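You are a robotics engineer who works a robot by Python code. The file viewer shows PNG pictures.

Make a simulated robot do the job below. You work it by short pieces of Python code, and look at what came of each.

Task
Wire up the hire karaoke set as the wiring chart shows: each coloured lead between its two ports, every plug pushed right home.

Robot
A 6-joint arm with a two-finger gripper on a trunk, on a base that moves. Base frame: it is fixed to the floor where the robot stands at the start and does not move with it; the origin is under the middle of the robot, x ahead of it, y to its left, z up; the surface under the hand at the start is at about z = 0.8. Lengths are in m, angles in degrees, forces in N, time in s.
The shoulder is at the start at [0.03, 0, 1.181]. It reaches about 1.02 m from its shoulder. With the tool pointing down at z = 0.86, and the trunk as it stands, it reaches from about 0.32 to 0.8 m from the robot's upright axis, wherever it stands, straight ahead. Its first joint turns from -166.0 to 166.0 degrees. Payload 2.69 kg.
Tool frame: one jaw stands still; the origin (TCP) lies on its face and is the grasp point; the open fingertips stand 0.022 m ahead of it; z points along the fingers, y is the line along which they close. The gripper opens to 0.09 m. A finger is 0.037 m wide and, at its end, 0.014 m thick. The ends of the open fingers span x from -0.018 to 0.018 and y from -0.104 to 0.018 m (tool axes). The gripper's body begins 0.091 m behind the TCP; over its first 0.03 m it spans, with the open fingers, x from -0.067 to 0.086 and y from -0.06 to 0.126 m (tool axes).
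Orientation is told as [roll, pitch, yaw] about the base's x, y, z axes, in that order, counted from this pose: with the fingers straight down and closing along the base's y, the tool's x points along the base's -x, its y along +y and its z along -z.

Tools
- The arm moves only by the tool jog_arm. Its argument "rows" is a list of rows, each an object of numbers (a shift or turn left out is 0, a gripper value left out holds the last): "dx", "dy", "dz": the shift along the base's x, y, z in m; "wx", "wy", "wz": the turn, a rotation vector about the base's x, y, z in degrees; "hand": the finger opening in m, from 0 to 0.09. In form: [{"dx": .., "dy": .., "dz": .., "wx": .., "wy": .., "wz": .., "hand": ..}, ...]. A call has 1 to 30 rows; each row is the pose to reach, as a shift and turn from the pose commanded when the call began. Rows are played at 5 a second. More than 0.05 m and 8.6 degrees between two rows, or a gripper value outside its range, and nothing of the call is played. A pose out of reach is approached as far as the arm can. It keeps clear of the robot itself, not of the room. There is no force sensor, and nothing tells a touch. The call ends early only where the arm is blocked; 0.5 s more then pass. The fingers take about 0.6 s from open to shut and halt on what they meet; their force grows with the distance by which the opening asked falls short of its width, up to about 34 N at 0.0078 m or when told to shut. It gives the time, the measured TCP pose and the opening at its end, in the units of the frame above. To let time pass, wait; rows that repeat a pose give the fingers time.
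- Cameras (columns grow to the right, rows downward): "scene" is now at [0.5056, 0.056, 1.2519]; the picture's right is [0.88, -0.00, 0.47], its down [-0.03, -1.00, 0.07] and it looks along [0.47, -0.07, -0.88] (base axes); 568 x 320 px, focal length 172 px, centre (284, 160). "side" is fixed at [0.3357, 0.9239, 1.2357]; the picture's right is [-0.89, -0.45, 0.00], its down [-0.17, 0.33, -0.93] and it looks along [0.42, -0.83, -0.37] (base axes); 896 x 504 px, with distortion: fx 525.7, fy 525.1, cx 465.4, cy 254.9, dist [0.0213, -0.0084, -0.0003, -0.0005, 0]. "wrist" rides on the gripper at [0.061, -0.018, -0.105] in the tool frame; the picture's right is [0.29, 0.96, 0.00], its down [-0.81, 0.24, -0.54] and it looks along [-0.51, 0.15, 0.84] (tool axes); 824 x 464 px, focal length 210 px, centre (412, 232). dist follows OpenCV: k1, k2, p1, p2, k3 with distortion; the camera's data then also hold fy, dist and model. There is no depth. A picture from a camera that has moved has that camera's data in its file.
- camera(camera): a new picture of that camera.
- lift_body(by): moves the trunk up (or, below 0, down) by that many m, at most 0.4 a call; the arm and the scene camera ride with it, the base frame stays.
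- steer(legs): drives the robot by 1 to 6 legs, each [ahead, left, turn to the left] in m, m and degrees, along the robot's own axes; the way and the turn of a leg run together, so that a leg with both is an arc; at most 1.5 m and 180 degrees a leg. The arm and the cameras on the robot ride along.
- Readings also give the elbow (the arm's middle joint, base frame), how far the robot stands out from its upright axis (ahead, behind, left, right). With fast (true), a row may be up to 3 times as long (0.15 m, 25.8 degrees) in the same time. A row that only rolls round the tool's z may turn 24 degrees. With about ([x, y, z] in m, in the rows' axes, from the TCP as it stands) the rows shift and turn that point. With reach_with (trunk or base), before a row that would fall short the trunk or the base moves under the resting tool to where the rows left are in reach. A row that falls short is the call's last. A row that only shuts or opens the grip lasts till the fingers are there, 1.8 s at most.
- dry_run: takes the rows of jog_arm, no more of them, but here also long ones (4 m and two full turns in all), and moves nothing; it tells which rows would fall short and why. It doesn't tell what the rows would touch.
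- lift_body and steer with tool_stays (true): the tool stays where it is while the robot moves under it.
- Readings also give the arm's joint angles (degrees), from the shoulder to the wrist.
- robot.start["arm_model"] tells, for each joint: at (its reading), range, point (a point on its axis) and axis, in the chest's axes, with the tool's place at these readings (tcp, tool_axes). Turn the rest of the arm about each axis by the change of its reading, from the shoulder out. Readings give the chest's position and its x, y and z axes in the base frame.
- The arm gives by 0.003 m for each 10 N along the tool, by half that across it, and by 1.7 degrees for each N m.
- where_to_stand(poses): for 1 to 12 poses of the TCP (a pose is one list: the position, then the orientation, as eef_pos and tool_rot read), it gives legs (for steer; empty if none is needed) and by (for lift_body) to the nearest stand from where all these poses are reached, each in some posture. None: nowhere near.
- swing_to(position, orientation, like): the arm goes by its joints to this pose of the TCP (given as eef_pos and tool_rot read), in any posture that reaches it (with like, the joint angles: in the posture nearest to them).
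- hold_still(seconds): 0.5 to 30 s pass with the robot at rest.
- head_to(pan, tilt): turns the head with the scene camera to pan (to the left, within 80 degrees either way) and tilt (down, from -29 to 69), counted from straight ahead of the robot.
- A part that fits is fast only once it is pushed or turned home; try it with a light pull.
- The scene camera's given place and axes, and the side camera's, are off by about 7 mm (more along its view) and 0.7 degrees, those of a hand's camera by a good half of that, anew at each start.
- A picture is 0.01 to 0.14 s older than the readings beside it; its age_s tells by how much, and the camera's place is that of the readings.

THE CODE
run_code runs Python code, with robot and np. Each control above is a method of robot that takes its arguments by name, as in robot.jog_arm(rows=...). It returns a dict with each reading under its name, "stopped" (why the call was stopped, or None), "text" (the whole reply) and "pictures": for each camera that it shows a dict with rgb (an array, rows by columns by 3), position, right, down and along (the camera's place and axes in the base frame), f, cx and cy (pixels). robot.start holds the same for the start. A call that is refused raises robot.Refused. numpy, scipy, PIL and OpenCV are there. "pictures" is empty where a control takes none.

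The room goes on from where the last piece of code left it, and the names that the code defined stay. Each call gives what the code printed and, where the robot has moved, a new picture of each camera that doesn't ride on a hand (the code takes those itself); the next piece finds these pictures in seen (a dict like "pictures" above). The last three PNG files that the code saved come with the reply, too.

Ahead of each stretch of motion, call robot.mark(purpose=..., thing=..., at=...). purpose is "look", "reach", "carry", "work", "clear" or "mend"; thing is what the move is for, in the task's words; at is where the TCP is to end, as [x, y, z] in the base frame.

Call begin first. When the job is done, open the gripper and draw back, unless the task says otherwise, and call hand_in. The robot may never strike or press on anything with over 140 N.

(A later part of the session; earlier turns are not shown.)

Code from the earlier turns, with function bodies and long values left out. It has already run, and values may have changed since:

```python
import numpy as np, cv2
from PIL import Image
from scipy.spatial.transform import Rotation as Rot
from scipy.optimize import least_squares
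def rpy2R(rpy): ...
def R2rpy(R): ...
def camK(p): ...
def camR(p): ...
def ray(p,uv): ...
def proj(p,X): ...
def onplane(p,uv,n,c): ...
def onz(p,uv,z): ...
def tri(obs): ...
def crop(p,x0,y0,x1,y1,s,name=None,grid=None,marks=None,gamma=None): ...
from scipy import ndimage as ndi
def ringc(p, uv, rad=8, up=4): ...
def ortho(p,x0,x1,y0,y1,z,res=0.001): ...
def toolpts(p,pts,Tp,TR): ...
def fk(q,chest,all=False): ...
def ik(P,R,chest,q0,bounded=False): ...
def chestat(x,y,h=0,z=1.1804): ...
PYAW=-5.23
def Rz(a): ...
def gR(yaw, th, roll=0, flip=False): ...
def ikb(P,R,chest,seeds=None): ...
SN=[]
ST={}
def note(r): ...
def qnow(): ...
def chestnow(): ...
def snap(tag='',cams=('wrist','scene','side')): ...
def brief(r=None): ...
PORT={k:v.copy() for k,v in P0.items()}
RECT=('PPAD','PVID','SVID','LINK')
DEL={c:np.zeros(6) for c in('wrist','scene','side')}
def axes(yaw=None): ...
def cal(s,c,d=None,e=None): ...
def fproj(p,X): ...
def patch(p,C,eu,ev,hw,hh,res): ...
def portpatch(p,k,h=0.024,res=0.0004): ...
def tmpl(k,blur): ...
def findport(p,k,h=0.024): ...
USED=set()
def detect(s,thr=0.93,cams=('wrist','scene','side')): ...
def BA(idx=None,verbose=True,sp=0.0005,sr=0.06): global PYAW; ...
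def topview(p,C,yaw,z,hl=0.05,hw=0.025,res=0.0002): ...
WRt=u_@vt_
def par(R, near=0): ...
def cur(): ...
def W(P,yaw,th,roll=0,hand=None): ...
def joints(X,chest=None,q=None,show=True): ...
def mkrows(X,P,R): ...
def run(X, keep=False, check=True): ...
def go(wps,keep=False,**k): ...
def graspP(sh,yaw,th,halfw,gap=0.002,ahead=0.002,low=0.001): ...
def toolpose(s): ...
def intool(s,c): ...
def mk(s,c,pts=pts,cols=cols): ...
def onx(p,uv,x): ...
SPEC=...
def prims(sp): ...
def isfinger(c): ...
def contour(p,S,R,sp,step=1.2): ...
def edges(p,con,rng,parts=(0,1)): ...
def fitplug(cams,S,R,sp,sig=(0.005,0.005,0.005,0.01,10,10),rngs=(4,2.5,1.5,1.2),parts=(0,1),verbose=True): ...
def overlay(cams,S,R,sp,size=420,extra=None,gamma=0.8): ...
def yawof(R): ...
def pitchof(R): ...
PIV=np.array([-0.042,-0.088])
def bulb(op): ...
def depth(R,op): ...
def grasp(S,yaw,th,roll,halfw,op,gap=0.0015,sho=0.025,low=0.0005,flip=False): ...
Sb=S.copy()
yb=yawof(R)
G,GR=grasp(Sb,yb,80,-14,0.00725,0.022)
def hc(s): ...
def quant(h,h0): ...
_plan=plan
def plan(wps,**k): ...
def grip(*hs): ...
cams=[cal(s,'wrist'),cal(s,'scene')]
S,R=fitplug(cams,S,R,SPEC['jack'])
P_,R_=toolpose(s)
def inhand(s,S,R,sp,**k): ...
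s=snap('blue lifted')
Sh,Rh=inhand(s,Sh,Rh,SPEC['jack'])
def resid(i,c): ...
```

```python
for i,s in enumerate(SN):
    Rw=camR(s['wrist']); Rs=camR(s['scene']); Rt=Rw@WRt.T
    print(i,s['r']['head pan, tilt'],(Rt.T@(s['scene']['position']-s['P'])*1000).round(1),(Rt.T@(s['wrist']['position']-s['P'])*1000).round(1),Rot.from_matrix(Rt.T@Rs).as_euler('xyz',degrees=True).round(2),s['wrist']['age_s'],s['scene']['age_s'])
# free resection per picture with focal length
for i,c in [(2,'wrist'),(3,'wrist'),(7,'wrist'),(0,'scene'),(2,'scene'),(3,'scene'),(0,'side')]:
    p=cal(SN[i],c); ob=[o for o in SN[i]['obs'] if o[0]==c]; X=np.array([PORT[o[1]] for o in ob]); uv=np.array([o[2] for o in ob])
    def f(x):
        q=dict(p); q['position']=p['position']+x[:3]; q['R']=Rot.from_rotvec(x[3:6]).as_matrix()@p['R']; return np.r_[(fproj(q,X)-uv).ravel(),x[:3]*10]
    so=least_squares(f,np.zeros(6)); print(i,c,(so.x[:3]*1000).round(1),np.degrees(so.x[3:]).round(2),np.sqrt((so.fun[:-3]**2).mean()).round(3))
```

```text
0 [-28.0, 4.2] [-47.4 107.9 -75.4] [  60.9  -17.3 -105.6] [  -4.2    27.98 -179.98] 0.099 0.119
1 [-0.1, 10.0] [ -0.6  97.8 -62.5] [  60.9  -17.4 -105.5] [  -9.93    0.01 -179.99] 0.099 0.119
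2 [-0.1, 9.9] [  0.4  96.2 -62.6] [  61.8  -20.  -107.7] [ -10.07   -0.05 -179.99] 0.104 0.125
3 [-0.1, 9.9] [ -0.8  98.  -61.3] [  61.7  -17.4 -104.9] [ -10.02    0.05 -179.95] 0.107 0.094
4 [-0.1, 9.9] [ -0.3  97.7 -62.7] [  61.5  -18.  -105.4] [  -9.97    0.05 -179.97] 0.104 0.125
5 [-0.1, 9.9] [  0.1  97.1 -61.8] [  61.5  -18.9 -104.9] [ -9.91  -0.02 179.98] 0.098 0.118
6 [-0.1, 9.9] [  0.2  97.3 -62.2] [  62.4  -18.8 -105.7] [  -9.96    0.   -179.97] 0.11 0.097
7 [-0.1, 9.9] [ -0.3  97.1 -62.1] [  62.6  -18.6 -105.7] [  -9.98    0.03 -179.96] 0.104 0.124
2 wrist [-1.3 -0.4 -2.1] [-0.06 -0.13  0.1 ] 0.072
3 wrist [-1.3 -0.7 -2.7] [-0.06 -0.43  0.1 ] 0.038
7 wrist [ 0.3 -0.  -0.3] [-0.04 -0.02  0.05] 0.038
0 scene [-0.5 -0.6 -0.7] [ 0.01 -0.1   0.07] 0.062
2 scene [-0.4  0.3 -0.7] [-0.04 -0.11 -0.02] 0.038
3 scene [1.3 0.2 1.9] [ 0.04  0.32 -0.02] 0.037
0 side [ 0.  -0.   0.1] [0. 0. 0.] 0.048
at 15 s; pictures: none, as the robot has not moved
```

```python
def orth(M): u,s,vt=np.linalg.svd(M); return u@vt
ST['head']='h1'; SN[0]['head']='h0'
for s in SN[1:]: s['head']='h1'
NOM={}; MD={}
def nominal():
    NOM['wrist']=(np.mean([(camR(s['wrist'])@WRt.T).T@(s['wrist']['position']-s['P']) for s in SN[:40]],0),WRt)
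    for h in set(s['head'] for s in SN):
        if h in NOM and len([s for s in SN if s['head']==h])>12: continue
        ss=[s for s in SN if s['head']==h]; Rt=[camR(s['wrist'])@WRt.T for s in ss]
        NOM[h]=(np.mean([R.T@(s['scene']['position']-s['P']) for s,R in zip(ss,Rt)],0),orth(np.mean([R.T@camR(s['scene']) for s,R in zip(ss,Rt)],0)))
        MD.setdefault(h,np.zeros(6))
nominal()
def prior(s):
    ms=[('wrist',NOM['wrist']),('scene',NOM[s['head']])]
    R=orth(sum([camR(s[c])@m[1].T for c,m in ms])+0.5*s['R'])
    P=np.mean([s['P']]+[s[c]['position']-R@m[0] for c,m in ms],0); s['T0']=(P,R); s['e']=np.zeros(6)
for s in SN: prior(s)
def rv(v): return Rot.from_rotvec(v).as_matrix()
def toolpose(s,e=None):
    e=s['e'] if e is None else e; return s['T0'][0]+e[:3],rv(e[3:])@s['T0'][1]
def mount(c,h,d=None,md=None):
    p,R=NOM['wrist' if c=='wrist' else h]; d=DEL[c] if d is None else d
    if c=='scene': d=d+(MD[h] if md is None else md)
    return p+R@d[:3],R@rv(d[3:])
def setcam(p,pos,R):
    q=dict(p); q.update(position=pos,right=R[:,0],down=R[:,1],along=R[:,2],R=R); return q
SIDE0=(np.array(SN[0]['side']['position']),camR(SN[0]['side']))
def cal(s,c):
    if c=='side': return setcam(s[c],SIDE0[0]+SIDE0[1]@DEL[c][:3],SIDE0[1]@rv(DEL[c][3:]))
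    P,R=toolpose(s); mp,mR=mount(c,s['head']); return setcam(s[c],P+R@mp,R@mR)
def intool(s,c):
    if c!='side': return setcam(s[c],*mount(c,s['head']))
    p=cal(s,c); P,R=toolpose(s); return setcam(p,R.T@(p['position']-P),R.T@p['R'])
_snap=snap
def snap(tag=''):
    s=_snap(tag); s['head']=ST['head']
    if s['head'] not in NOM: nominal()
    prior(s); return s
SP,SR=0.0004,0.05
def BA(idx=None,verbose=True):
    global PYAW
    idx=[i for i in (range(len(SN)) if idx is None else idx) if SN[i].get('obs')]
    keys=list(PORT); cams=['wrist','scene','side']; hs=list(MD); nk=len(keys)
    o0=18; o1=o0+6*len(hs); o2=o1+3*nk; o3=o2+2
    x0=np.r_[np.concatenate([DEL[c] for c in cams]),np.concatenate([MD[h] for h in hs]),np.concatenate([PORT[k] for k in keys]),PYAW,np.median([PORT[k]@axes()[0] for k in keys]),np.concatenate([SN[i]['e'] for i in idx])]
    G=[]
    for a,i in enumerate(idx):
        for ci,c in enumerate(cams):
            ob=[o for o in SN[i]['obs'] if o[0]==c]
            if ob: G.append((a,i,ci,c,np.array([keys.index(o[1]) for o in ob]),np.array([o[2] for o in ob]),{k:v for k,v in SN[i][c].items() if k in('f','fy','cx','cy','dist')}))
    def f(x,detail=False):
        PP=x[o1:o2].reshape(-1,3); r=[]; det=[]; e=x[o3:].reshape(-1,6); ER=Rot.from_rotvec(e[:,3:]).as_matrix()
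        M={'wrist':mount('wrist',None,x[:6])}; M.update({h:mount('scene',h,x[6:12],x[o0+6*j:o0+6*j+6]) for j,h in enumerate(hs)})
        for a,i,ci,c,ki,uv,p in G:
            if c=='side': pos,Rr=SIDE0[0]+SIDE0[1]@x[12:15],SIDE0[1]@rv(x[15:18])
            else:
                P=SN[i]['T0'][0]+e[a,:3]; R=ER[a]@SN[i]['T0'][1]; mp,mR=M['wrist' if c=='wrist' else SN[i]['head']]; pos,Rr=P+R@mp,R@mR
            p['position']=pos; p['R']=Rr; er=fproj(p,PP[ki])-uv; r.append(er.ravel()/0.1); det.append('%d%s%d:%.2f'%(i,c[:2],len(ki),np.sqrt((er**2).mean())))
        if detail: return ' '.join(det[-24:])
        for ci,(a,b) in enumerate([(0.004,0.45),(0.007,0.7),(0.007,0.7)]): r.append(x[6*ci:6*ci+3]/a); r.append(x[6*ci+3:6*ci+6]/np.radians(b))
        m=x[o0:o1].reshape(-1,6); r.append((m[:,:3]/0.0006).ravel()); r.append((m[:,3:]/np.radians(0.08)).ravel())
        n=axes(x[o2])[0]; r.append((PP@n-x[o2+1])/np.array([0.002 if k in('LIN','RIN','LINK') else 0.0001 for k in keys]))
        for grp in (['SPKL','MUSL','MUSR','MIC1','MIC2','SEND','RET','SPKR'],['PPAD','PVID','OUTL','OUTR','EIN','EOUT'],['SVID','MA','MB'],['LIN','RIN','LINK']):
            z=np.array([PP[keys.index(k),2] for k in grp]); r.append((z-z.mean())/(0.0001 if len(grp)>3 else 0.0003))
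        r.append((e[:,:3]/SP).ravel()); r.append((e[:,3:]/np.radians(SR)).ravel())
        return np.concatenate(r)
    sol=least_squares(f,x0,loss='soft_l1',f_scale=2.0,x_scale=np.r_[np.full(o2,1e-3),0.1,1e-3,np.full(len(x0)-o3,1e-3)],max_nfev=25)
    x=sol.x
    for ci,c in enumerate(cams): DEL[c]=x[6*ci:6*ci+6].copy()
    for j,h in enumerate(hs): MD[h]=x[o0+6*j:o0+6*j+6].copy()
    for j,k in enumerate(keys): PORT[k]=x[o1+3*j:o1+3*j+3].copy()
    PYAW=x[o2]
    for a,i in enumerate(idx): SN[i]['e']=x[o3+6*a:o3+6*a+6].copy()
    if verbose:
        sg=np.sqrt(np.diag(np.linalg.pinv(sol.jac.T@sol.jac)))
        for ci,c in enumerate(cams): print(c,(DEL[c][:3]*1000).round(1),np.degrees(DEL[c][3:]).round(2),'+-',(sg[6*ci:6*ci+3]*1000).round(1),np.degrees(sg[6*ci+3:6*ci+6]).round(2))
        print('yaw %.2f'%PYAW,'SPKL',PORT['SPKL'],sg[o1:o1+3]*1000); print(f(x,True))
        for i in idx[-8:]: print(i,SN[i]['tag'],(SN[i]['e'][:3]*1000).round(2),np.degrees(SN[i]['e'][3:]).round(2))
BA(verbose=False)
for s in SN: detect(s)
BA()
s=SN[4]; S,R=fitplug([cal(s,'wrist'),cal(s,'scene')],Sb,Rz(yb),SPEC['jack']); print(S,yawof(R),pitchof(R))
S,R=fitplug([cal(s,'wrist'),cal(SN[3],'wrist'),cal(SN[3],'scene'),cal(s,'side')],Sb,Rz(yb),SPEC['jack']); print(S,yawof(R),pitchof(R))
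Sh,Rh=inhand(SN[7],Sh,Rh,SPEC['jack'])
```

```text
wrist [-2.6 -1.2 -5.6] [-0.11 -0.37  0.12] +- [0.6 0.9 1.2] [0.05 0.06 0.07]
scene [-1.1  2.3 -4.9] [-0.91  0.14 -0.15] +- [0.8 0.7 1.4] [0.08 0.08 0.1 ]
side [ 1.9 -4.6 -4.1] [-0.06  0.05 -0.22] +- [2.  1.5 1.5] [0.04 0.1  0.07]
yaw -5.28 SPKL [0.9325 0.3459 0.8476] [0.7823 0.7978 1.3679]
0wr5:0.12 0sc17:0.05 0si20:0.03 1wr4:0.19 1sc7:0.05 2wr14:0.07 2sc17:0.05 3wr11:0.05 3sc9:0.04 4wr5:0.03 4sc2:0.04 5wr5:0.03 6wr5:0.01 7wr7:0.09 7sc5:0.06
0 start [0.02 0.27 0.26] [ 0.02 -0.05  0.02]
1 head0 [-0.04 -0.01  0.23] [-0.02 -0.05  0.01]
2 steer1 [-0.23 -0.03 -0.62] [-0.05  0.05  0.02]
3 lift1 [ 0.17 -0.22  0.21] [0.04 0.   0.01]
4 blue pre [0.31 0.1  0.41] [-0.01 -0.02  0.01]
5 blue at [-0.29  0.19 -0.22] [0.08 0.   0.02]
6 blue closed [-0.01 -0.07 -0.15] [ 0.02  0.01 -0.  ]
7 blue lifted [ 0.08 -0.23 -0.21] [-0.04  0.01 -0.16]
 fit n [(64, 36), (69, 40)] med res px 0.08 bias [-0.08 -0.22 -0.01 -0.11] sig [0.09 0.03 0.06] [0.  0.2 0.1]
[0.7096 0.1014 0.8073] -53.50345910625929 -0.33465687930400945
 fit n [(67, 35), (28, 19), (24, 15), (15, 6)] med res px 0.11 bias [-0.13 -0.15 -0.26 -0.31 -0.07 -0.17 -0.1  -0.18] sig [0.28 0.04 0.31] [0.  0.6 0.1]
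[0.7095 0.1015 0.8075] -53.373524133130914 -1.9087090620237042
 fit n [(30, 36), (15, 75)] med res px 0.10 bias [-0.61 -0.45  0.17 -0.15] sig [0.09 0.05 0.06] [0.  0.2 0.1]
 in hand S [-22.6  -7.2  18.4] theta 79.6 side -2.6 tip [-52.1  -8.6  23.8]
at 15 s; pictures: none, as the robot has not moved
```

```python
TZ=0.800
def fsdf(X,op):
    b=bulb(op); q=np.abs(X-np.array([0,0.011,-0.034]))-np.array([0.0175,0.009,0.056]); d1=np.linalg.norm(np.maximum(q,0),axis=-1)+np.minimum(q.max(-1),0)
    yz=X[...,1:]; ab=b-PIV; t=np.clip(((yz-PIV)@ab)/(ab@ab),0,1); dy=np.linalg.norm(yz-PIV-t[...,None]*ab,axis=-1)
    d2=np.hypot(dy,np.maximum(abs(X[...,0])-0.0115,0))-0.0107
    return np.minimum(d1,d2)
def withocc(p,s,world):
    P,R=toolpose(s) if world else (np.zeros(3),np.eye(3)); p['occ']=(P,R,s['r']['width']); return p
def hc(s): return [withocc(intool(s,c),s,False) for c in('wrist','scene')]
def wc(s,cs=('wrist','scene')): return [withocc(cal(s,c),s,True) for c in cs]
_contour=contour
def contour(p,S,R,sp,step=1.2):
    con,polys=_contour(p,S,R,sp,step)
    if 'occ' in p and con:
        P,Rt,op=p['occ']; X=(S+np.array([c[1] for c in con])@R.T-P)@Rt; C=(p['position']-P)@Rt
        d=C-X; ln=np.linalg.norm(d,axis=1)[:,None]; ts=np.linspace(0,1,90)[None,:,None]*np.minimum(ln[:,:,None]-0.01,0.22)
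        ok=fsdf(X[:,None]+ts*(d/ln)[:,None],op).min(1)>0.0012
        con=[c for c,o in zip(con,ok) if o]
    return con,polys
def fitplug(cams,S,R,sp,sig=(0.005,0.005,0.005,0.01,10,10),rngs=(4,2.5,1.5,1.2),parts=(0,1),verbose=True):
    S0_=np.array(S,float); R0_=R.copy(); x=np.zeros(6+2*len(cams)); sg=np.r_[sig[:3],np.radians(sig[3:]),np.full(2*len(cams),0.04)]
    def pose(x): return S0_+R0_@x[:3],R0_@rv(x[3:6])
    for rng in rngs:
        S,R=pose(x); E=[edges(p,contour(p,S,R,sp)[0],rng,parts) for p in cams]
        E=[[np.array(z) for z in zip(*e)] if e else None for e in E]
        def f(x):
            S,R=pose(x); r=[x/sg]
            for ci,(p,e) in enumerate(zip(cams,E)):
                if e is not None: r.append((((fproj(p,S+e[1]@R.T)-e[2])*e[3]).sum(1)+x[6+2*ci+e[0]]-0.08)*e[4]/0.3)
            return np.concatenate(r)
        def loss(z):
            rho=np.array([np.log1p(z),1/(1+z),-1/(1+z)**2]) if rng<=2 else np.array([2*(np.sqrt(1+z)-1),(1+z)**-0.5,-0.5*(1+z)**-1.5])
            rho[0,:len(x)]=z[:len(x)]; rho[1,:len(x)]=1; rho[2,:len(x)]=0; return rho
        sol=least_squares(f,x,loss=loss,x_scale=np.minimum(sg,np.r_[[1e-3]*3,[0.02]*3,[0.3]*(len(x)-6)])); x=sol.x
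    S,R=pose(x); C=np.sqrt(np.diag(np.linalg.pinv(sol.jac.T@sol.jac)))
    if verbose: print(' fit n',[(0,0) if e is None else (int((e[0]==0).sum()),int((e[0]==1).sum())) for e in E],'med res %.2f'%(np.median(abs(sol.fun[len(x):]))*0.3 if len(sol.fun)>len(x) else -1),'sig',(C[:3]*1000).round(2),np.degrees(C[3:6]).round(1))
    return S,R
Sh,Rh=inhand(SN[7],Sh,Rh,SPEC['jack'])
def insertW(port,Sh,Rh,sp,d,roll=0,off=(0,0),flip=False,flat=False):
    # tool waypoint that puts the plug's tip d past the port's face, its axis on the port's normal
    n,l,u=axes(); dh=Rh[:,0]
    if flat:
        Rp=Rh if (Rh[2,2]<0) else Rh@np.diag([1.,-1,-1]); R=Rz(PYAW)@Rp.T
    else:
        th=np.degrees(np.arctan2(abs(dh[0]),dh[2])); R=gR(PYAW+180,180-th,-roll) if flip else gR(PYAW,th,roll)
        v=np.cross(R@dh,n); R=rv(v/max(np.linalg.norm(v),1e-9)*np.arcsin(np.linalg.norm(v)))@R
    P=PORT[port]+n*d+l*off[0]+u*off[1]-R@(Sh+dh*sp['Lp'])
    return W(P,*par(R,ST['yaw'] if flip else 0))
def holering(port,r=None):
    n,l,u=axes(); a=np.linspace(0,2*np.pi,24,endpoint=False)
    if port in RECT: return PORT[port]+np.array([l*x*0.014+u*y*0.0092 for x in np.linspace(-1,1,7) for y in(-1,1)]+[l*x*0.014+u*y*0.0092 for y in np.linspace(-1,1,5) for x in(-1,1)]+[0*l])
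    return PORT[port]+np.vstack([0.011*(np.cos(a)[:,None]*l+np.sin(a)[:,None]*u),np.zeros((1,3))])
def refine(s,thr=0.95):
    # tool pose of this snapshot from the rings that it sees, all else fixed
    detect(s,thr)
    def f(e):
        s['e']=e; r=[e[:3]/0.0006,e[3:]/np.radians(0.08)]; cs={c:cal(s,c) for c in('wrist','scene')}
        for c,k,uv,q in s['obs']: r.append((fproj(cs[c],PORT[k])-uv)/0.15)
        return np.concatenate(r)
    so=least_squares(f,s['e'].copy(),loss='soft_l1',x_scale=1e-3); s['e']=so.x
    print(' rings',[(o[0][0],o[1]) for o in s['obs']],'e',(so.x[:3]*1000).round(1),np.degrees(so.x[3:]).round(2),'res',(so.fun[6:]*0.15).std().round(2) if len(so.fun)>6 else None)
def tiprel(s,port,Sh,Rh,sp):
    P,R=toolpose(s); n,l,u=axes(); t=P+R@(Sh+Rh[:,0]*sp['Lp'])-PORT[port]; d=R@Rh[:,0]
    e=np.array([t@n,t@l,t@u]); print(' tip rel. port (in,left,up) mm',(e*1000).round(2),'axis yaw,pitch,roll',np.degrees([d@l,d@u,(R@Rh[:,1])[2]]).round(1)); return e
def show(s,port,Sh,Rh,sp,name='a.png',side=True,size=480):
    P,R=toolpose(s); Image.fromarray(overlay(wc(s,('wrist','scene','side') if side else ('wrist','scene')),P+R@Sh,R@Rh,sp,size,extra=holering(port) if port else None,gamma=0.7)).save(name)
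sp=SPEC['jack']; n,l,u=axes()
w1=insertW('SPKL',Sh,Rh,sp,-0.006); print(w1)
w0=w1.copy(); w0[:3]+=-n*0.035+u*0.02-l*0.02
go([w0,w1],v=[0.2,0.07])
s=snap('blue SPKL pre'); refine(s); Sh,Rh=inhand(s,Sh,Rh,sp,rngs=(2,1.5,1.2)); tiprel(s,'SPKL',Sh,Rh,sp); show(s,'SPKL',Sh,Rh,sp)
```

```text
fit n [(35, 21), (0, 74)] med res 0.12 sig [0.12 0.05 0.07] [0.  0.2 0.2]
 in hand S [-22.7  -7.5  18.7] theta 79.7 side -2.5 tip [-52.2  -8.8  24.1]
[ 0.8714  0.358   0.8619 -2.8211 79.6524 -0.         nan]
t 18.8 P [0.8694, 0.3565, 0.8616] err(n,l,u) mm [-1.9 -1.7 -0.3] ang err [ 0.1 -0.2  0.1] w 0.0108 q [-6. 53. 71. -2. 45. 11.] chest z 1.0627
 rings [('w', 'MIC1'), ('w', 'MIC2'), ('w', 'LIN'), ('w', 'LINK'), ('s', 'LIN')] e [-0.7  0.7 -0.1] [-0.01  0.01 -0.02] res 0.26
 fit n [(34, 15), (0, 56)] med res 0.29 sig [0.18 0.09 0.13] [0.  0.4 0.3]
 in hand S [-23.8  -7.5  18.4] theta 80.0 side -2.5 tip [-53.4  -8.8  23.6]
 tip rel. port (in,left,up) mm [-6.86 -0.66  0.42] axis yaw,pitch,roll [  0.    0.5 -13.9]
at 19 s; pictures: scene, side, a.png
```

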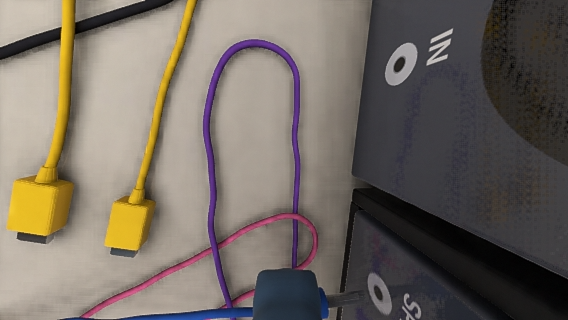

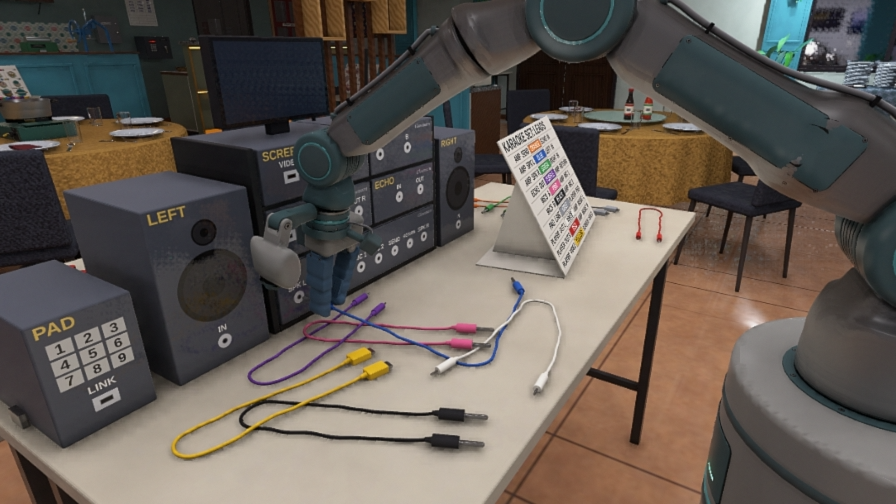

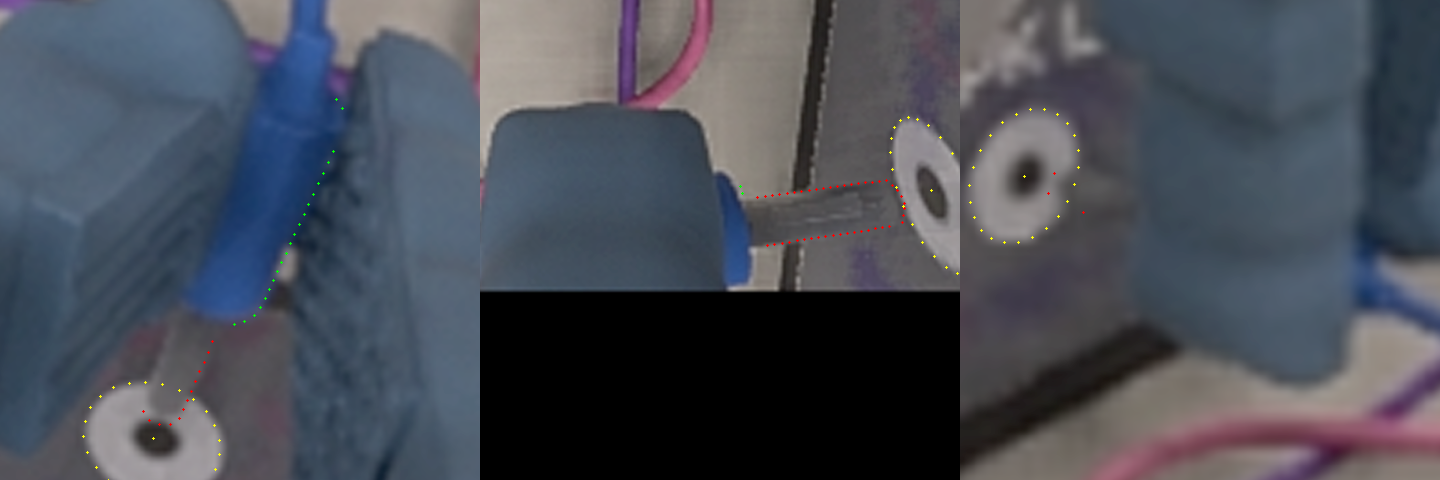

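```python
def ringpts(k):
    n,l,u=axes(); out=[]
    if k in RECT:
        for hw,hh,sg in ((0.014,0.0092,1),):
            for x in np.linspace(-hw+0.002,hw-0.002,13):
                for y in(-1,1): out.append((l*x+u*y*hh,u*y*sg))
            for y in np.linspace(-hh+0.002,hh-0.002,8):
                for x in(-1,1): out.append((l*x*hw+u*y,l*x*sg))
    else:
        for a in np.linspace(0,2*np.pi,40,endpoint=False): d=np.cos(a)*l+np.sin(a)*u; out.append((d*RINGR,d))
    return np.array([o[0] for o in out]),np.array([o[1] for o in out])
RINGR=0.011
def ringedges(s,c,k,rng,held=None):
    p=cal(s,c); X,D=ringpts(k); X=X+PORT[k]; n=axes()[0]; H,Wd=p['rgb'].shape[:2]
    v=PORT[k]-p['position']; dist=np.linalg.norm(v)
    if v@p['along']<0.03 or dist>0.45 or v@n/dist<0.2: return []
    uv=fproj(p,X); T=np.cross(n,D); tg=fproj(p,X+T*0.0005)-fproj(p,X-T*0.0005); tg/=np.linalg.norm(tg,axis=1)[:,None]
    N=np.c_[-tg[:,1],tg[:,0]]; N*=np.sign(((fproj(p,X+D*0.0005)-uv)*N).sum(1))[:,None]
    P,R=toolpose(s); Xt=(X-P)@R; C=(p['position']-P)@R; d=C-Xt; ok=fsdf(Xt[:,None]+np.linspace(0,0.9,120)[None,:,None]*d[:,None],s['r']['width']).min(1)>0.002
    ok&=(uv[:,0]>3)&(uv[:,1]>3)&(uv[:,0]<Wd-4)&(uv[:,1]<H-4)
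    if held is not None:
        polys=_contour(p,P+R@held[0],R@held[1],held[2],50)[1]
        ok&=np.array([all(cv2.pointPolygonTest(po,(float(a),float(b)),True)<-2.5 for po in polys) for a,b in uv])
    g=p['rgb'].astype(np.float32).min(2); ts=np.arange(-rng-2,rng+2.01,0.25); out=[]
    for i in np.where(ok)[0]:
        xy=(uv[i]+ts[:,None]*N[i])[None]+np.array([-0.4,0,0.4])[:,None,None]*tg[i]
        pr=cv2.remap(g,xy[...,0].astype(np.float32),xy[...,1].astype(np.float32),cv2.INTER_CUBIC).mean(0)
        dd=-ndi.gaussian_filter1d(pr,2,order=1)*4; j=(dd*(abs(ts)<=rng)).argmax()
        if dd[j]<14 or dd[j]<dd[j-1] or dd[j]<dd[j+1] or j<6 or j>len(ts)-7 or not(35<pr[j+6]<115) or pr[j-5]<1.45*pr[j+6]: continue
        o=ts[j]+0.25*0.5*(dd[j-1]-dd[j+1])/(dd[j-1]-2*dd[j]+dd[j+1]-1e-9); out.append((X[i]-PORT[k],uv[i]+o*N[i],N[i],D[i]))
    return out
def refine(s,port=None,held=None,verbose=True):
    for rng in (3,1.5):
        E={}
        for c in('wrist','scene'):
            for k in PORT:
                if k in USED: continue
                e=ringedges(s,c,k,rng,held)
                if len(e)>=14: E[c,k]=[np.array(z) for z in zip(*e)]
        def f(x,det=False):
            s['e']=x[:6]; r=[x[:3]/0.0006,x[3:6]/np.radians(0.08),x[6:8]/0.0002]; cs={c:cal(s,c) for c in('wrist','scene')}; dd=[]
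            for (c,k),e in E.items():
                er=((fproj(cs[c],PORT[k]+e[0]+e[3]*x[6+(c=='scene')])-e[1])*e[2]).sum(1); r.append(er/(0.35 if k==port or port is None else 1.0)); dd.append('%s%s:%d/%.2f'%(c[0],k,len(er),np.sqrt(np.median(er**2))))
            return ' '.join(dd) if det else np.concatenate(r)
        so=least_squares(f,np.r_[s['e'],0,0],loss='soft_l1',x_scale=1e-3); s['e']=so.x[:6].copy()
    if verbose: print(' rings',f(so.x,True),'e',(so.x[:3]*1000).round(1),np.degrees(so.x[3:6]).round(2),'dr',(so.x[6:]*1000).round(2))
    s['e']=so.x[:6].copy()
Sh,Rh=inhand(SN[7],Sh,Rh,sp)
s=SN[8]; refine(s,'SPKL',(Sh,Rh,sp)); tiprel(s,'SPKL',Sh,Rh,sp); show(s,'SPKL',Sh,Rh,sp,side=False,size=600)
Image.fromarray(np.hstack([crop(SN[i]['wrist'],385,175,435,265,6,gamma=0.6) for i in(7,8)]+[crop(SN[i]['scene'],310,230,385,320,6,gamma=0.6) for i in(7,8)])).save('b.png')
```

```text
fit n [(35, 21), (0, 74)] med res 0.12 sig [0.12 0.05 0.07] [0.  0.2 0.2]
 in hand S [-22.7  -7.5  18.7] theta 79.7 side -2.5 tip [-52.2  -8.8  24.1]
 rings wSPKL:20/0.22 wMUSR:26/0.21 wMIC1:40/0.13 wMIC2:40/0.13 wSEND:24/0.15 wLIN:40/0.33 wLINK:42/0.39 sSPKL:38/0.13 sLIN:34/0.57 e [-0.6  0.4 -0.3] [-0.01  0.01  0.01] dr [-0.24 -0.35]
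 tip rel. port (in,left,up) mm [-7.9  -0.94 -0.4 ] axis yaw,pitch,roll [  0.1   0.2 -13.9]
at 19 s; pictures: a.png, b.png
```

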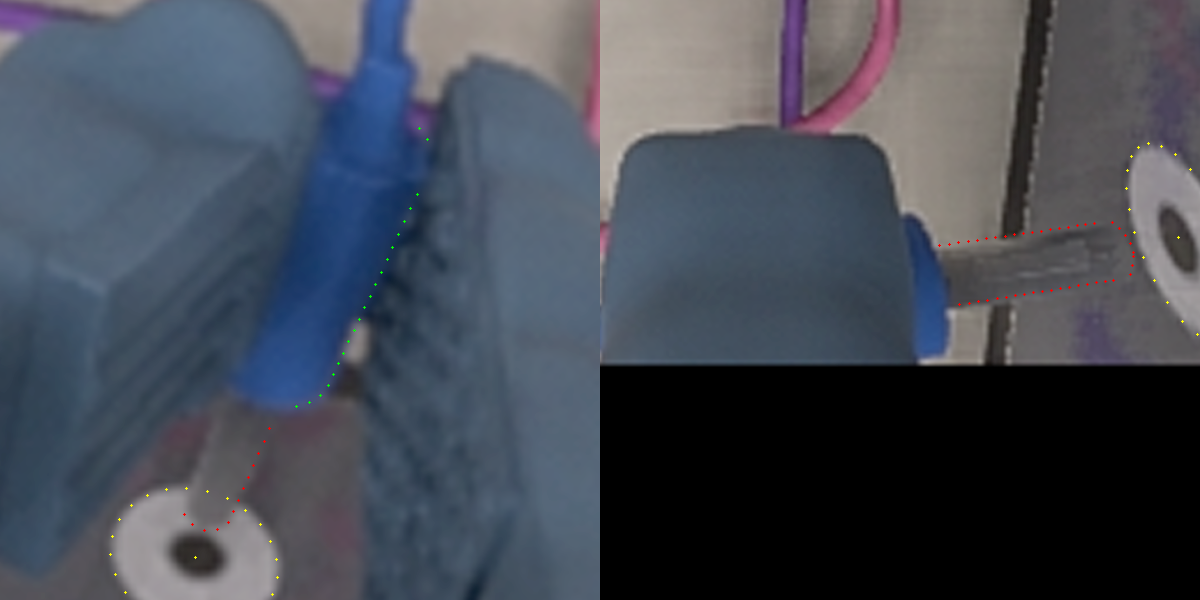

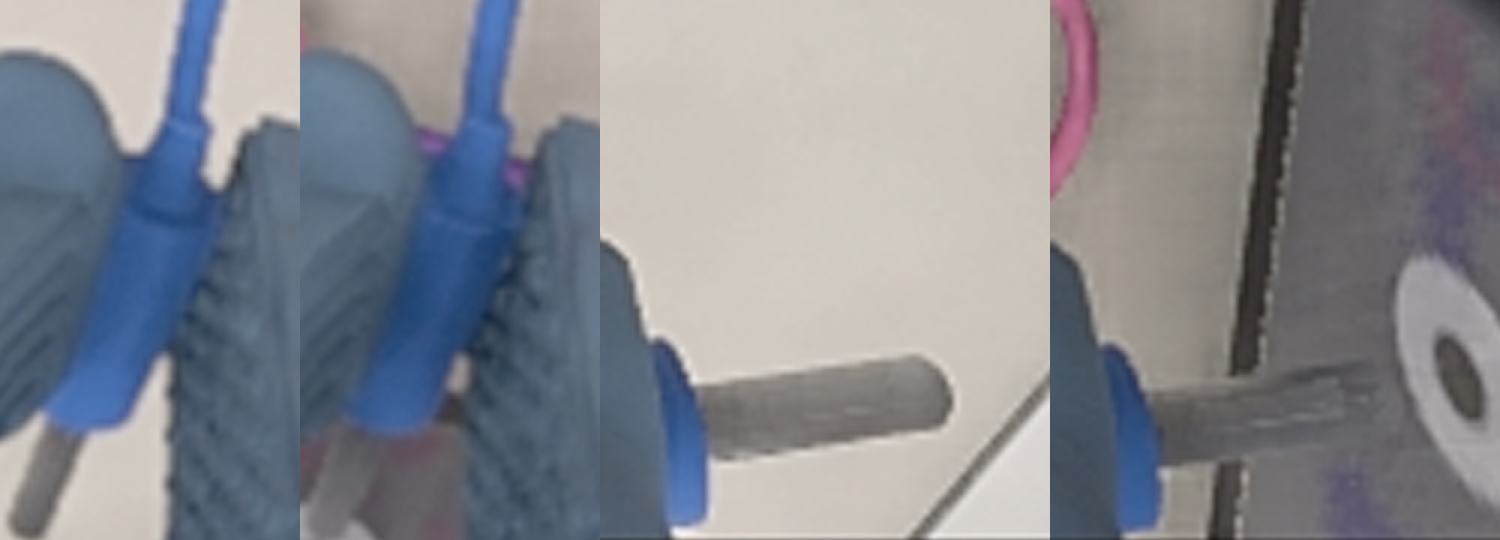

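```python
def shift(dn=0,dl=0,du=0,hand=None,base=None):
    n,l,u=axes(); w=(cur()[0] if base is None else base).copy(); w[:3]+=n*dn+l*dl+u*du
    if hand is not None: w[6]=hand
    return w
robot.mark(purpose='work',thing='blue plug into AMP SPK L',at=insertW('SPKL',Sh,Rh,sp,0.030)[:3].tolist())
go([shift(0.005,0.0009,-0.0001),shift(0.013,0.0009,-0.0001)],v=0.02,ta=0.3,keep=True)
s=snap('blue SPKL in5'); refine(s,'SPKL',(Sh,Rh,sp)); tiprel(s,'SPKL',Sh,Rh,sp); show(s,'SPKL',Sh,Rh,sp,side=True,size=480)
```

```text
t 20.3 P [0.8832, 0.3575, 0.8617] err(n,l,u) mm [0.6 1.4 0.2] ang err [-0.1  0.   0. ] w 0.0108 q [-6. 55. 67. -2. 47. 10.] chest z 1.0627
 rings wSPKL:16/0.25 wMUSR:40/0.16 wMIC1:40/0.09 wMIC2:39/0.10 wSEND:16/0.19 wLIN:40/0.32 wLINK:42/0.32 sSPKL:21/0.14 sLIN:33/0.61 e [-0.8 -0.2 -0.6] [0.03 0.01 0.06] dr [-0.23 -0.3 ]
 tip rel. port (in,left,up) mm [ 5.09 -0.11 -0.58] axis yaw,pitch,roll [  0.1   0.2 -13.9]
at 20 s; pictures: scene, side, a.png
```

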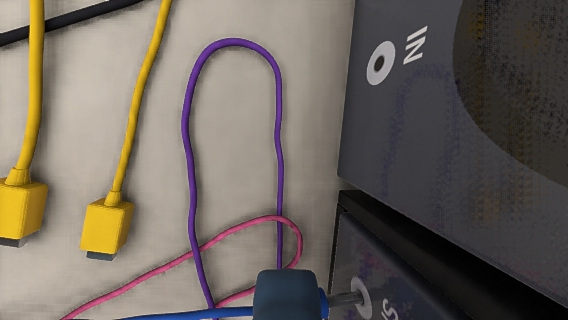

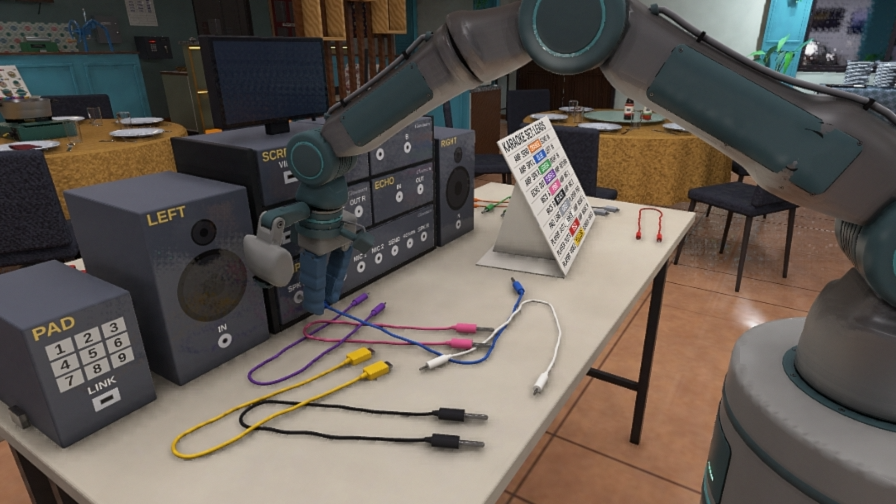

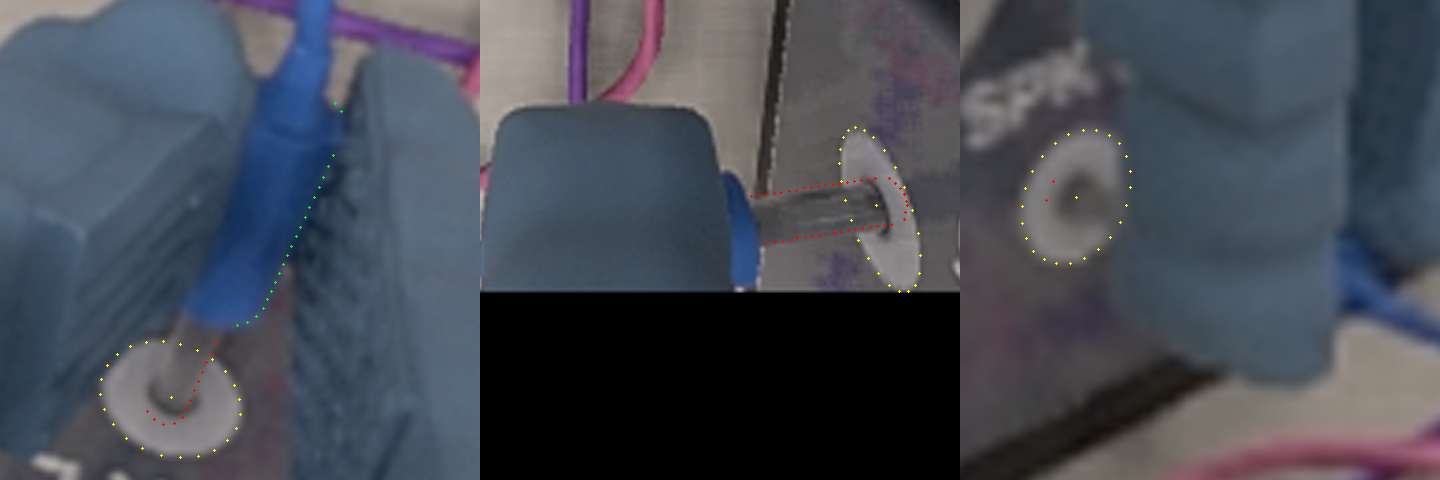

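```python
go([shift(0.027)],v=0.03,ta=0.3,keep=True)
s=snap('blue SPKL home'); refine(s,'SPKL',(Sh,Rh,sp)); tiprel(s,'SPKL',Sh,Rh,sp); show(s,'SPKL',Sh,Rh,sp,side=False,size=600)
Image.fromarray(np.hstack([crop(SN[i]['wrist'],385,175,435,265,6,gamma=0.6) for i in(8,-1)]+[crop(SN[i]['scene'],300,230,375,320,6,gamma=0.6) for i in(8,-1)])).save('b.png')
```

```text
t 22.2 P [0.9065, 0.3543, 0.8605] err(n,l,u) mm [-2.9  0.3 -1. ] ang err [-0.5 -1.2  0.2] w 0.0108 q [-6. 58. 60. -3. 50. 11.] chest z 1.0628
 rings wMUSR:40/0.12 wMIC1:40/0.11 wMIC2:40/0.14 wLIN:40/0.37 wLINK:42/0.28 sLIN:33/0.44 e [-0.6  0.4  0.1] [-0.03  0.01  0.01] dr [-0.27 -0.02]
 tip rel. port (in,left,up) mm [29.21  0.06  0.93] axis yaw,pitch,roll [ -0.4   1.4 -14. ]
at 22 s; pictures: scene, side, a.png, b.png
```

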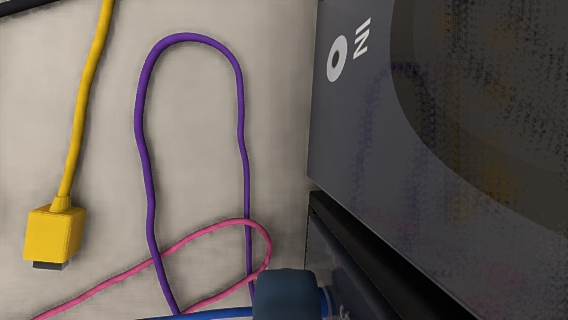

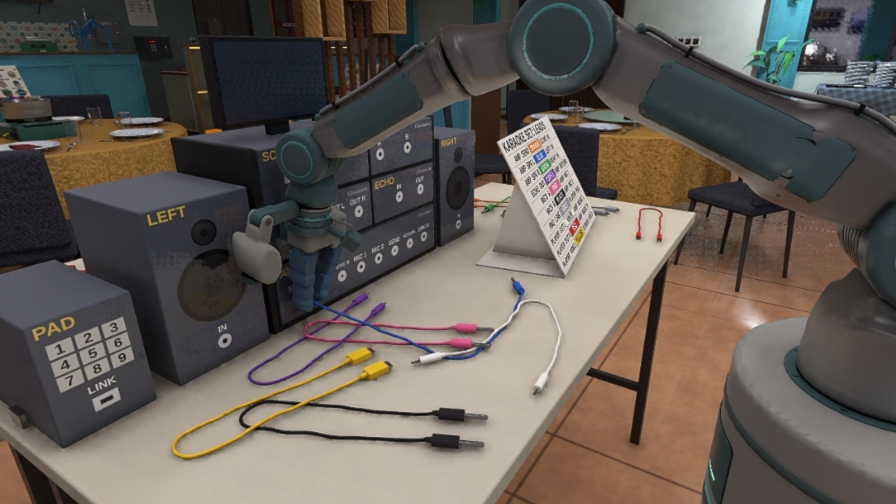

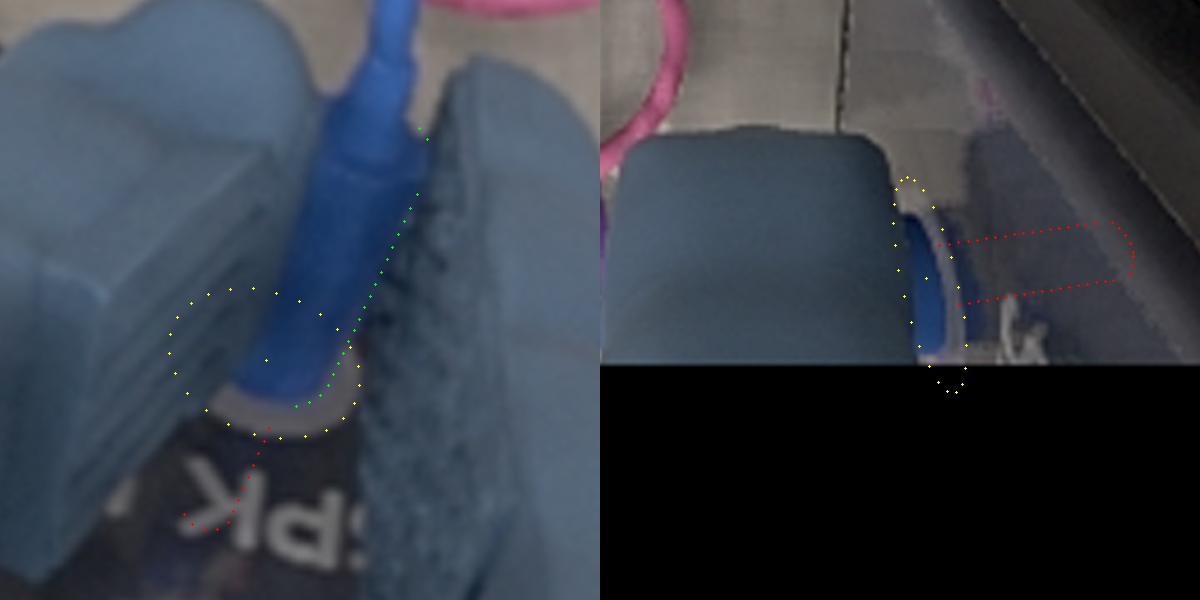

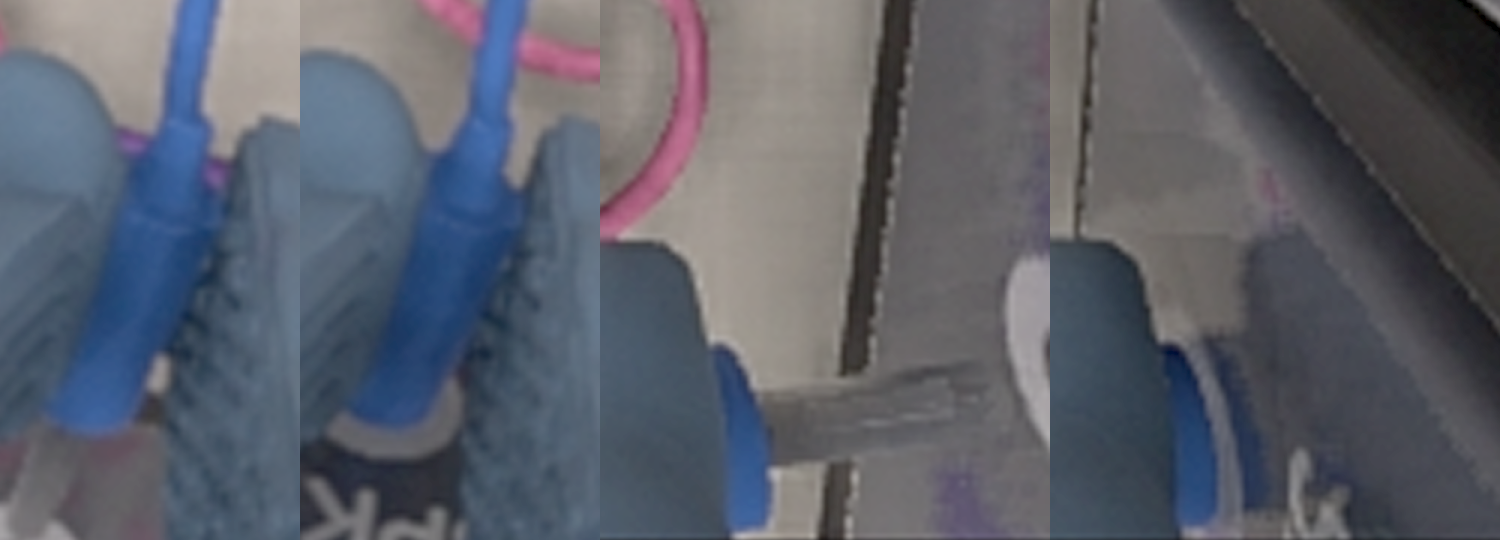

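```python
for s_ in SN: 
    r=s_['r']; print(s_['tag'],r['stands out'],'tcp x-base %.4f'%(r['eef_pos'][0]-r['chest position'][0]),r['tool_rot'],r['robot x, y, heading'])
crop(SN[-1]['side'],220,110,380,330,5,'a.png',gamma=0.6,grid=20)
crop(SN[-1]['wrist'],200,130,700,464,2.5,'b.png',gamma=0.6)
```

```text
start [0.538, 0.27, 0.27, 0.27] tcp x-base 0.4563 [0.1, 0.0, 0.0] [-0.0002, 0.0032, -0.0]
head0 [0.51, 0.27, 0.27, 0.27] tcp x-base 0.4565 [0.1, 0.0, 0.0] [-0.0002, 0.0032, -0.0]
steer1 [0.509, 0.27, 0.27, 0.27] tcp x-base 0.4561 [0.0, 0.1, 0.2] [0.1146, 0.2827, -0.0]
lift1 [0.51, 0.27, 0.27, 0.27] tcp x-base 0.4561 [0.0, 0.1, 0.2] [0.1144, 0.2824, -0.0]
blue pre [0.703, 0.27, 0.27, 0.27] tcp x-base 0.5875 [-0.1, -11.8, -54.1] [0.1145, 0.2824, -0.0]
blue at [0.674, 0.27, 0.27, 0.27] tcp x-base 0.5788 [14.4, -10.0, -56.1] [0.1144, 0.2824, -0.0]
blue closed [0.675, 0.27, 0.27, 0.27] tcp x-base 0.5788 [14.2, -9.7, -55.9] [0.1144, 0.2824, -0.0]
blue lifted [0.718, 0.27, 0.27, 0.27] tcp x-base 0.6100 [0.0, -10.2, -44.9] [0.1144, 0.2824, -0.0]
blue SPKL pre [0.79, 0.27, 0.27, 0.27] tcp x-base 0.7479 [-0.1, -10.5, -2.7] [0.1144, 0.2824, -0.0]
blue SPKL in5 [0.803, 0.27, 0.27, 0.27] tcp x-base 0.7617 [-0.1, -10.5, -2.8] [0.1144, 0.2824, -0.0]
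blue SPKL home [0.826, 0.27, 0.27, 0.27] tcp x-base 0.7876 [-0.3, -11.7, -3.2] [0.1144, 0.2825, -0.0]
at 22 s; pictures: a.png, b.png
```

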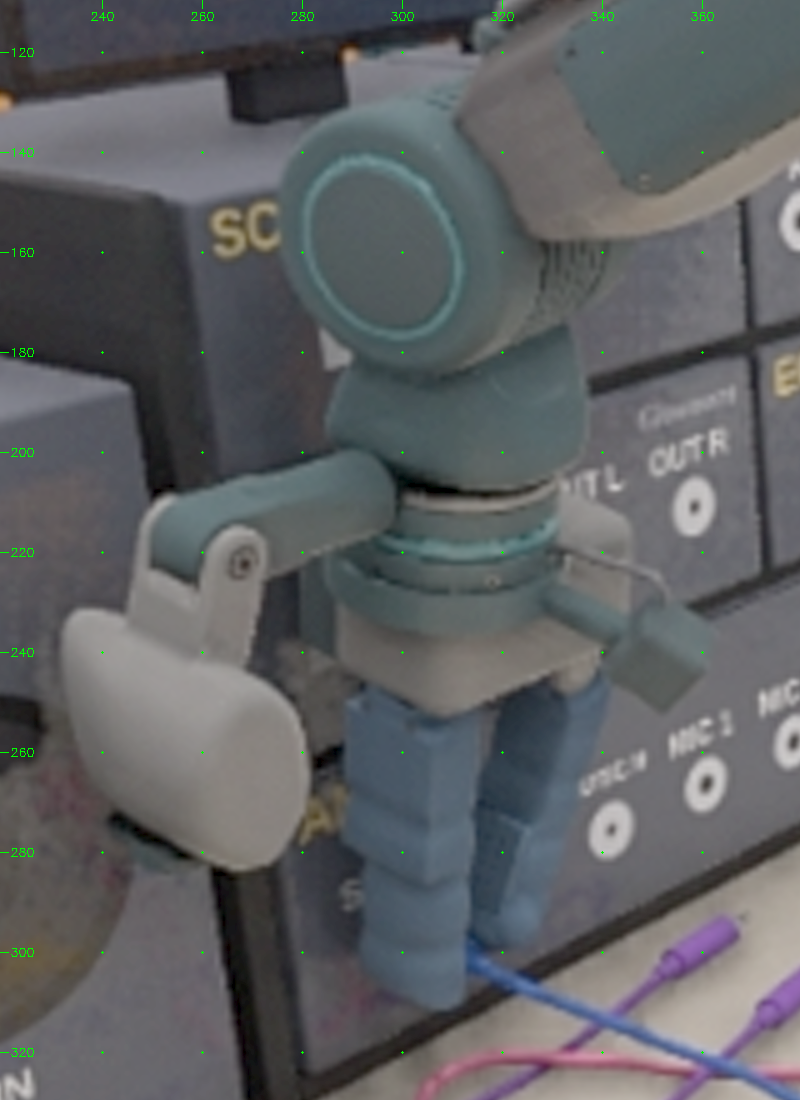

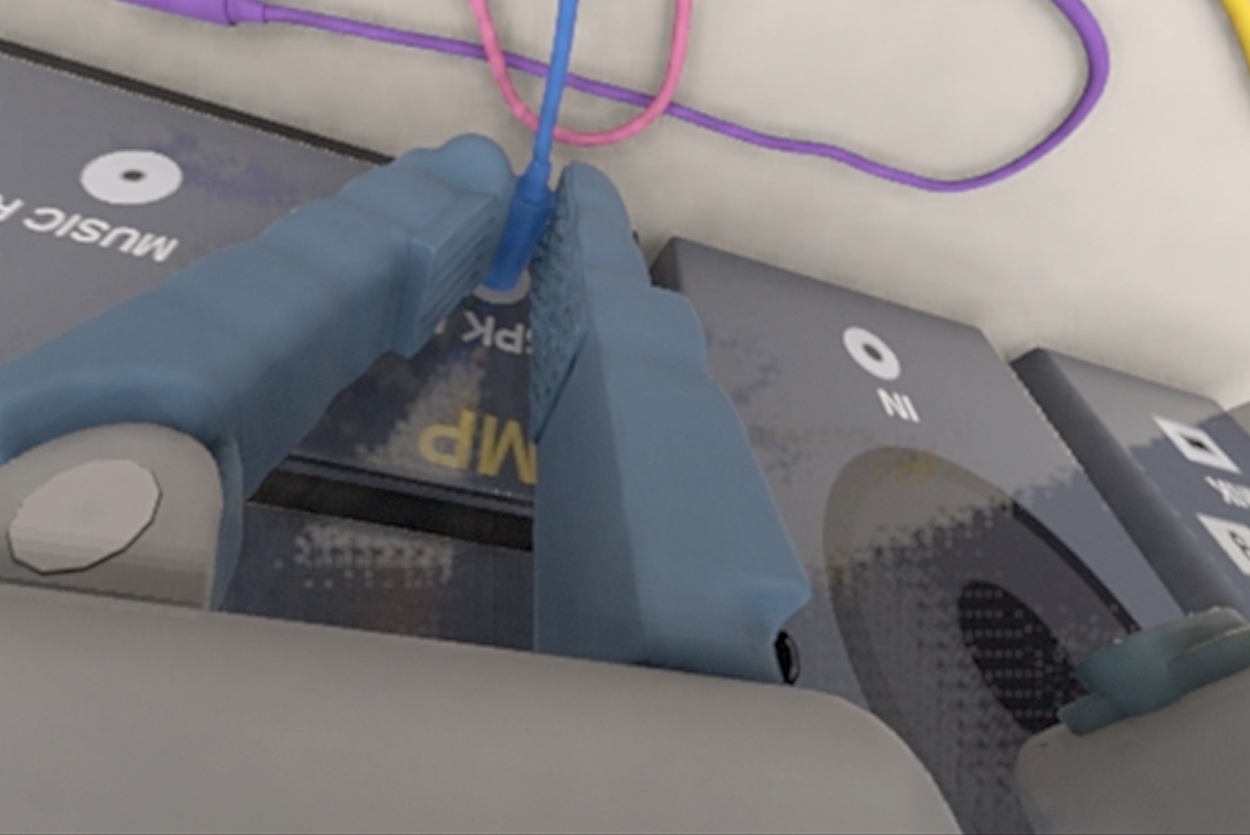

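```python
go([shift(-0.0045)],v=0.02,ta=0.2,keep=True)
s=snap('blue SPKL pull'); refine(s,'SPKL',(Sh,Rh,sp)); tiprel(s,'SPKL',Sh,Rh,sp)
Image.fromarray(np.hstack([crop(SN[i]['wrist'],385,175,435,265,6,gamma=0.6) for i in(-2,-1)]+[crop(SN[i]['scene'],300,230,375,320,6,gamma=0.6) for i in(-2,-1)])).save('b.png')
```

```text
t 23.1 P [0.9067, 0.3539, 0.8605] err(n,l,u) mm [ 1.9 -0.1 -1. ] ang err [-0.2 -1.3 -0.1] w 0.0108 q [-6. 58. 61. -2. 49. 10.] chest z 1.0636
 rings wMUSR:40/0.11 wMIC1:40/0.10 wMIC2:39/0.18 wLIN:40/0.47 wLINK:41/0.15 sLIN:34/0.59 e [-0.5  0.4 -0.1] [ 0.01  0.01 -0.02] dr [-0.26 -0.06]
 tip rel. port (in,left,up) mm [29.39  0.08  1.  ] axis yaw,pitch,roll [ -0.2   1.5 -13.8]
at 23 s; pictures: scene, side, b.png
```

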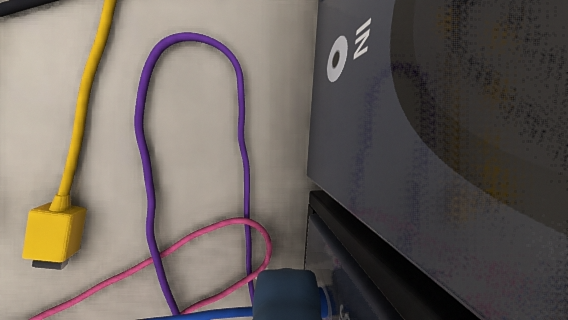

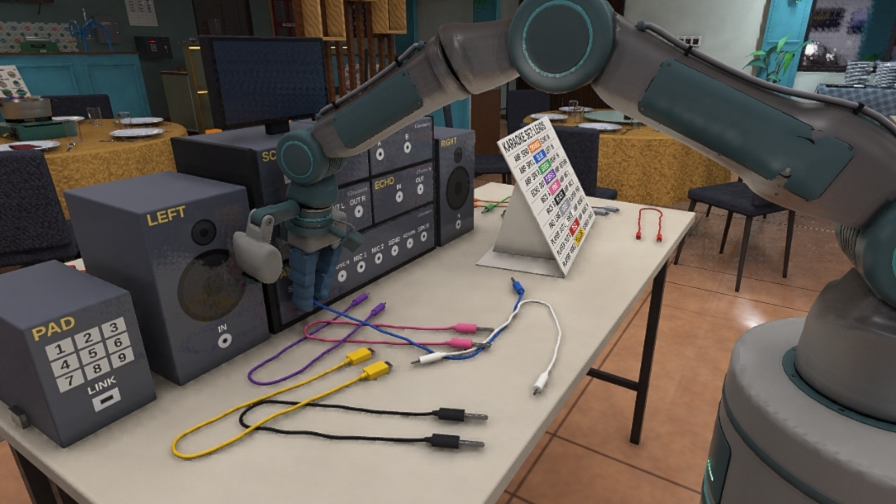

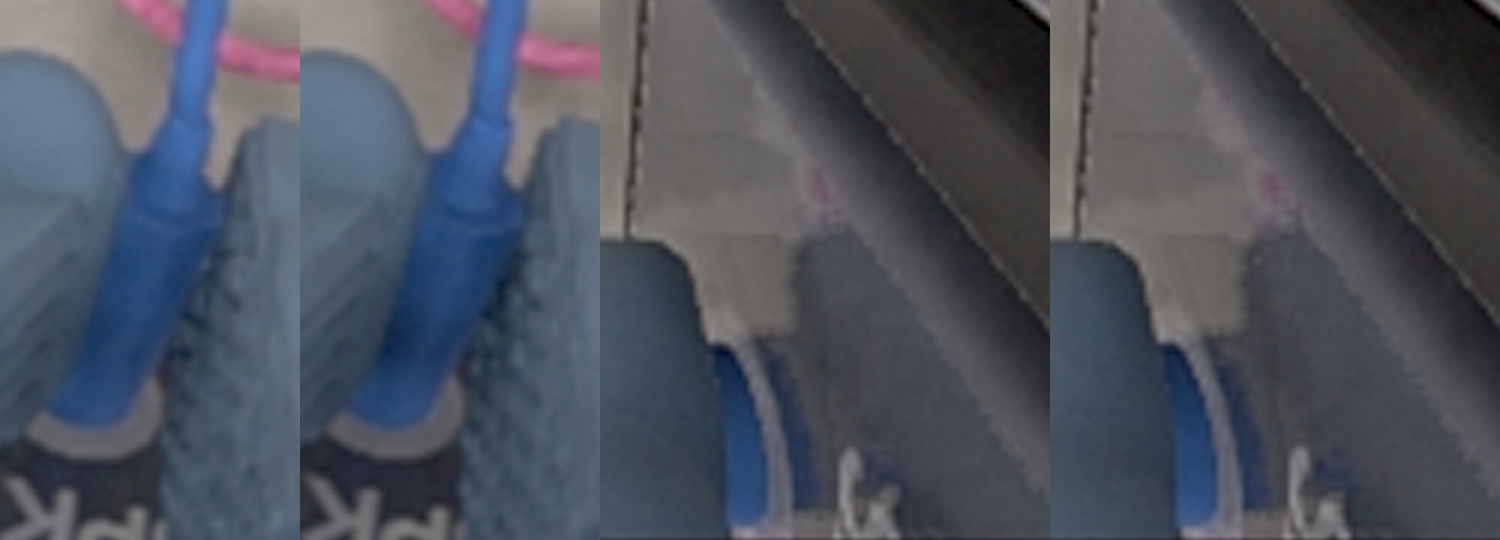

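```python
USED.add('SPKL')
def orthoview(s,c,x0,x1,y0,y1,res=0.0006,z=0.807,name='a.png'):
    im=ortho(cal(s,c),x0,x1,y0,y1,z,res)
    if name: Image.fromarray(im).save(name)
    return im
orthoview(SN[-1],'side',0.47,0.96,0.0,0.7)
```

```text
at 23 s; pictures: a.png
```

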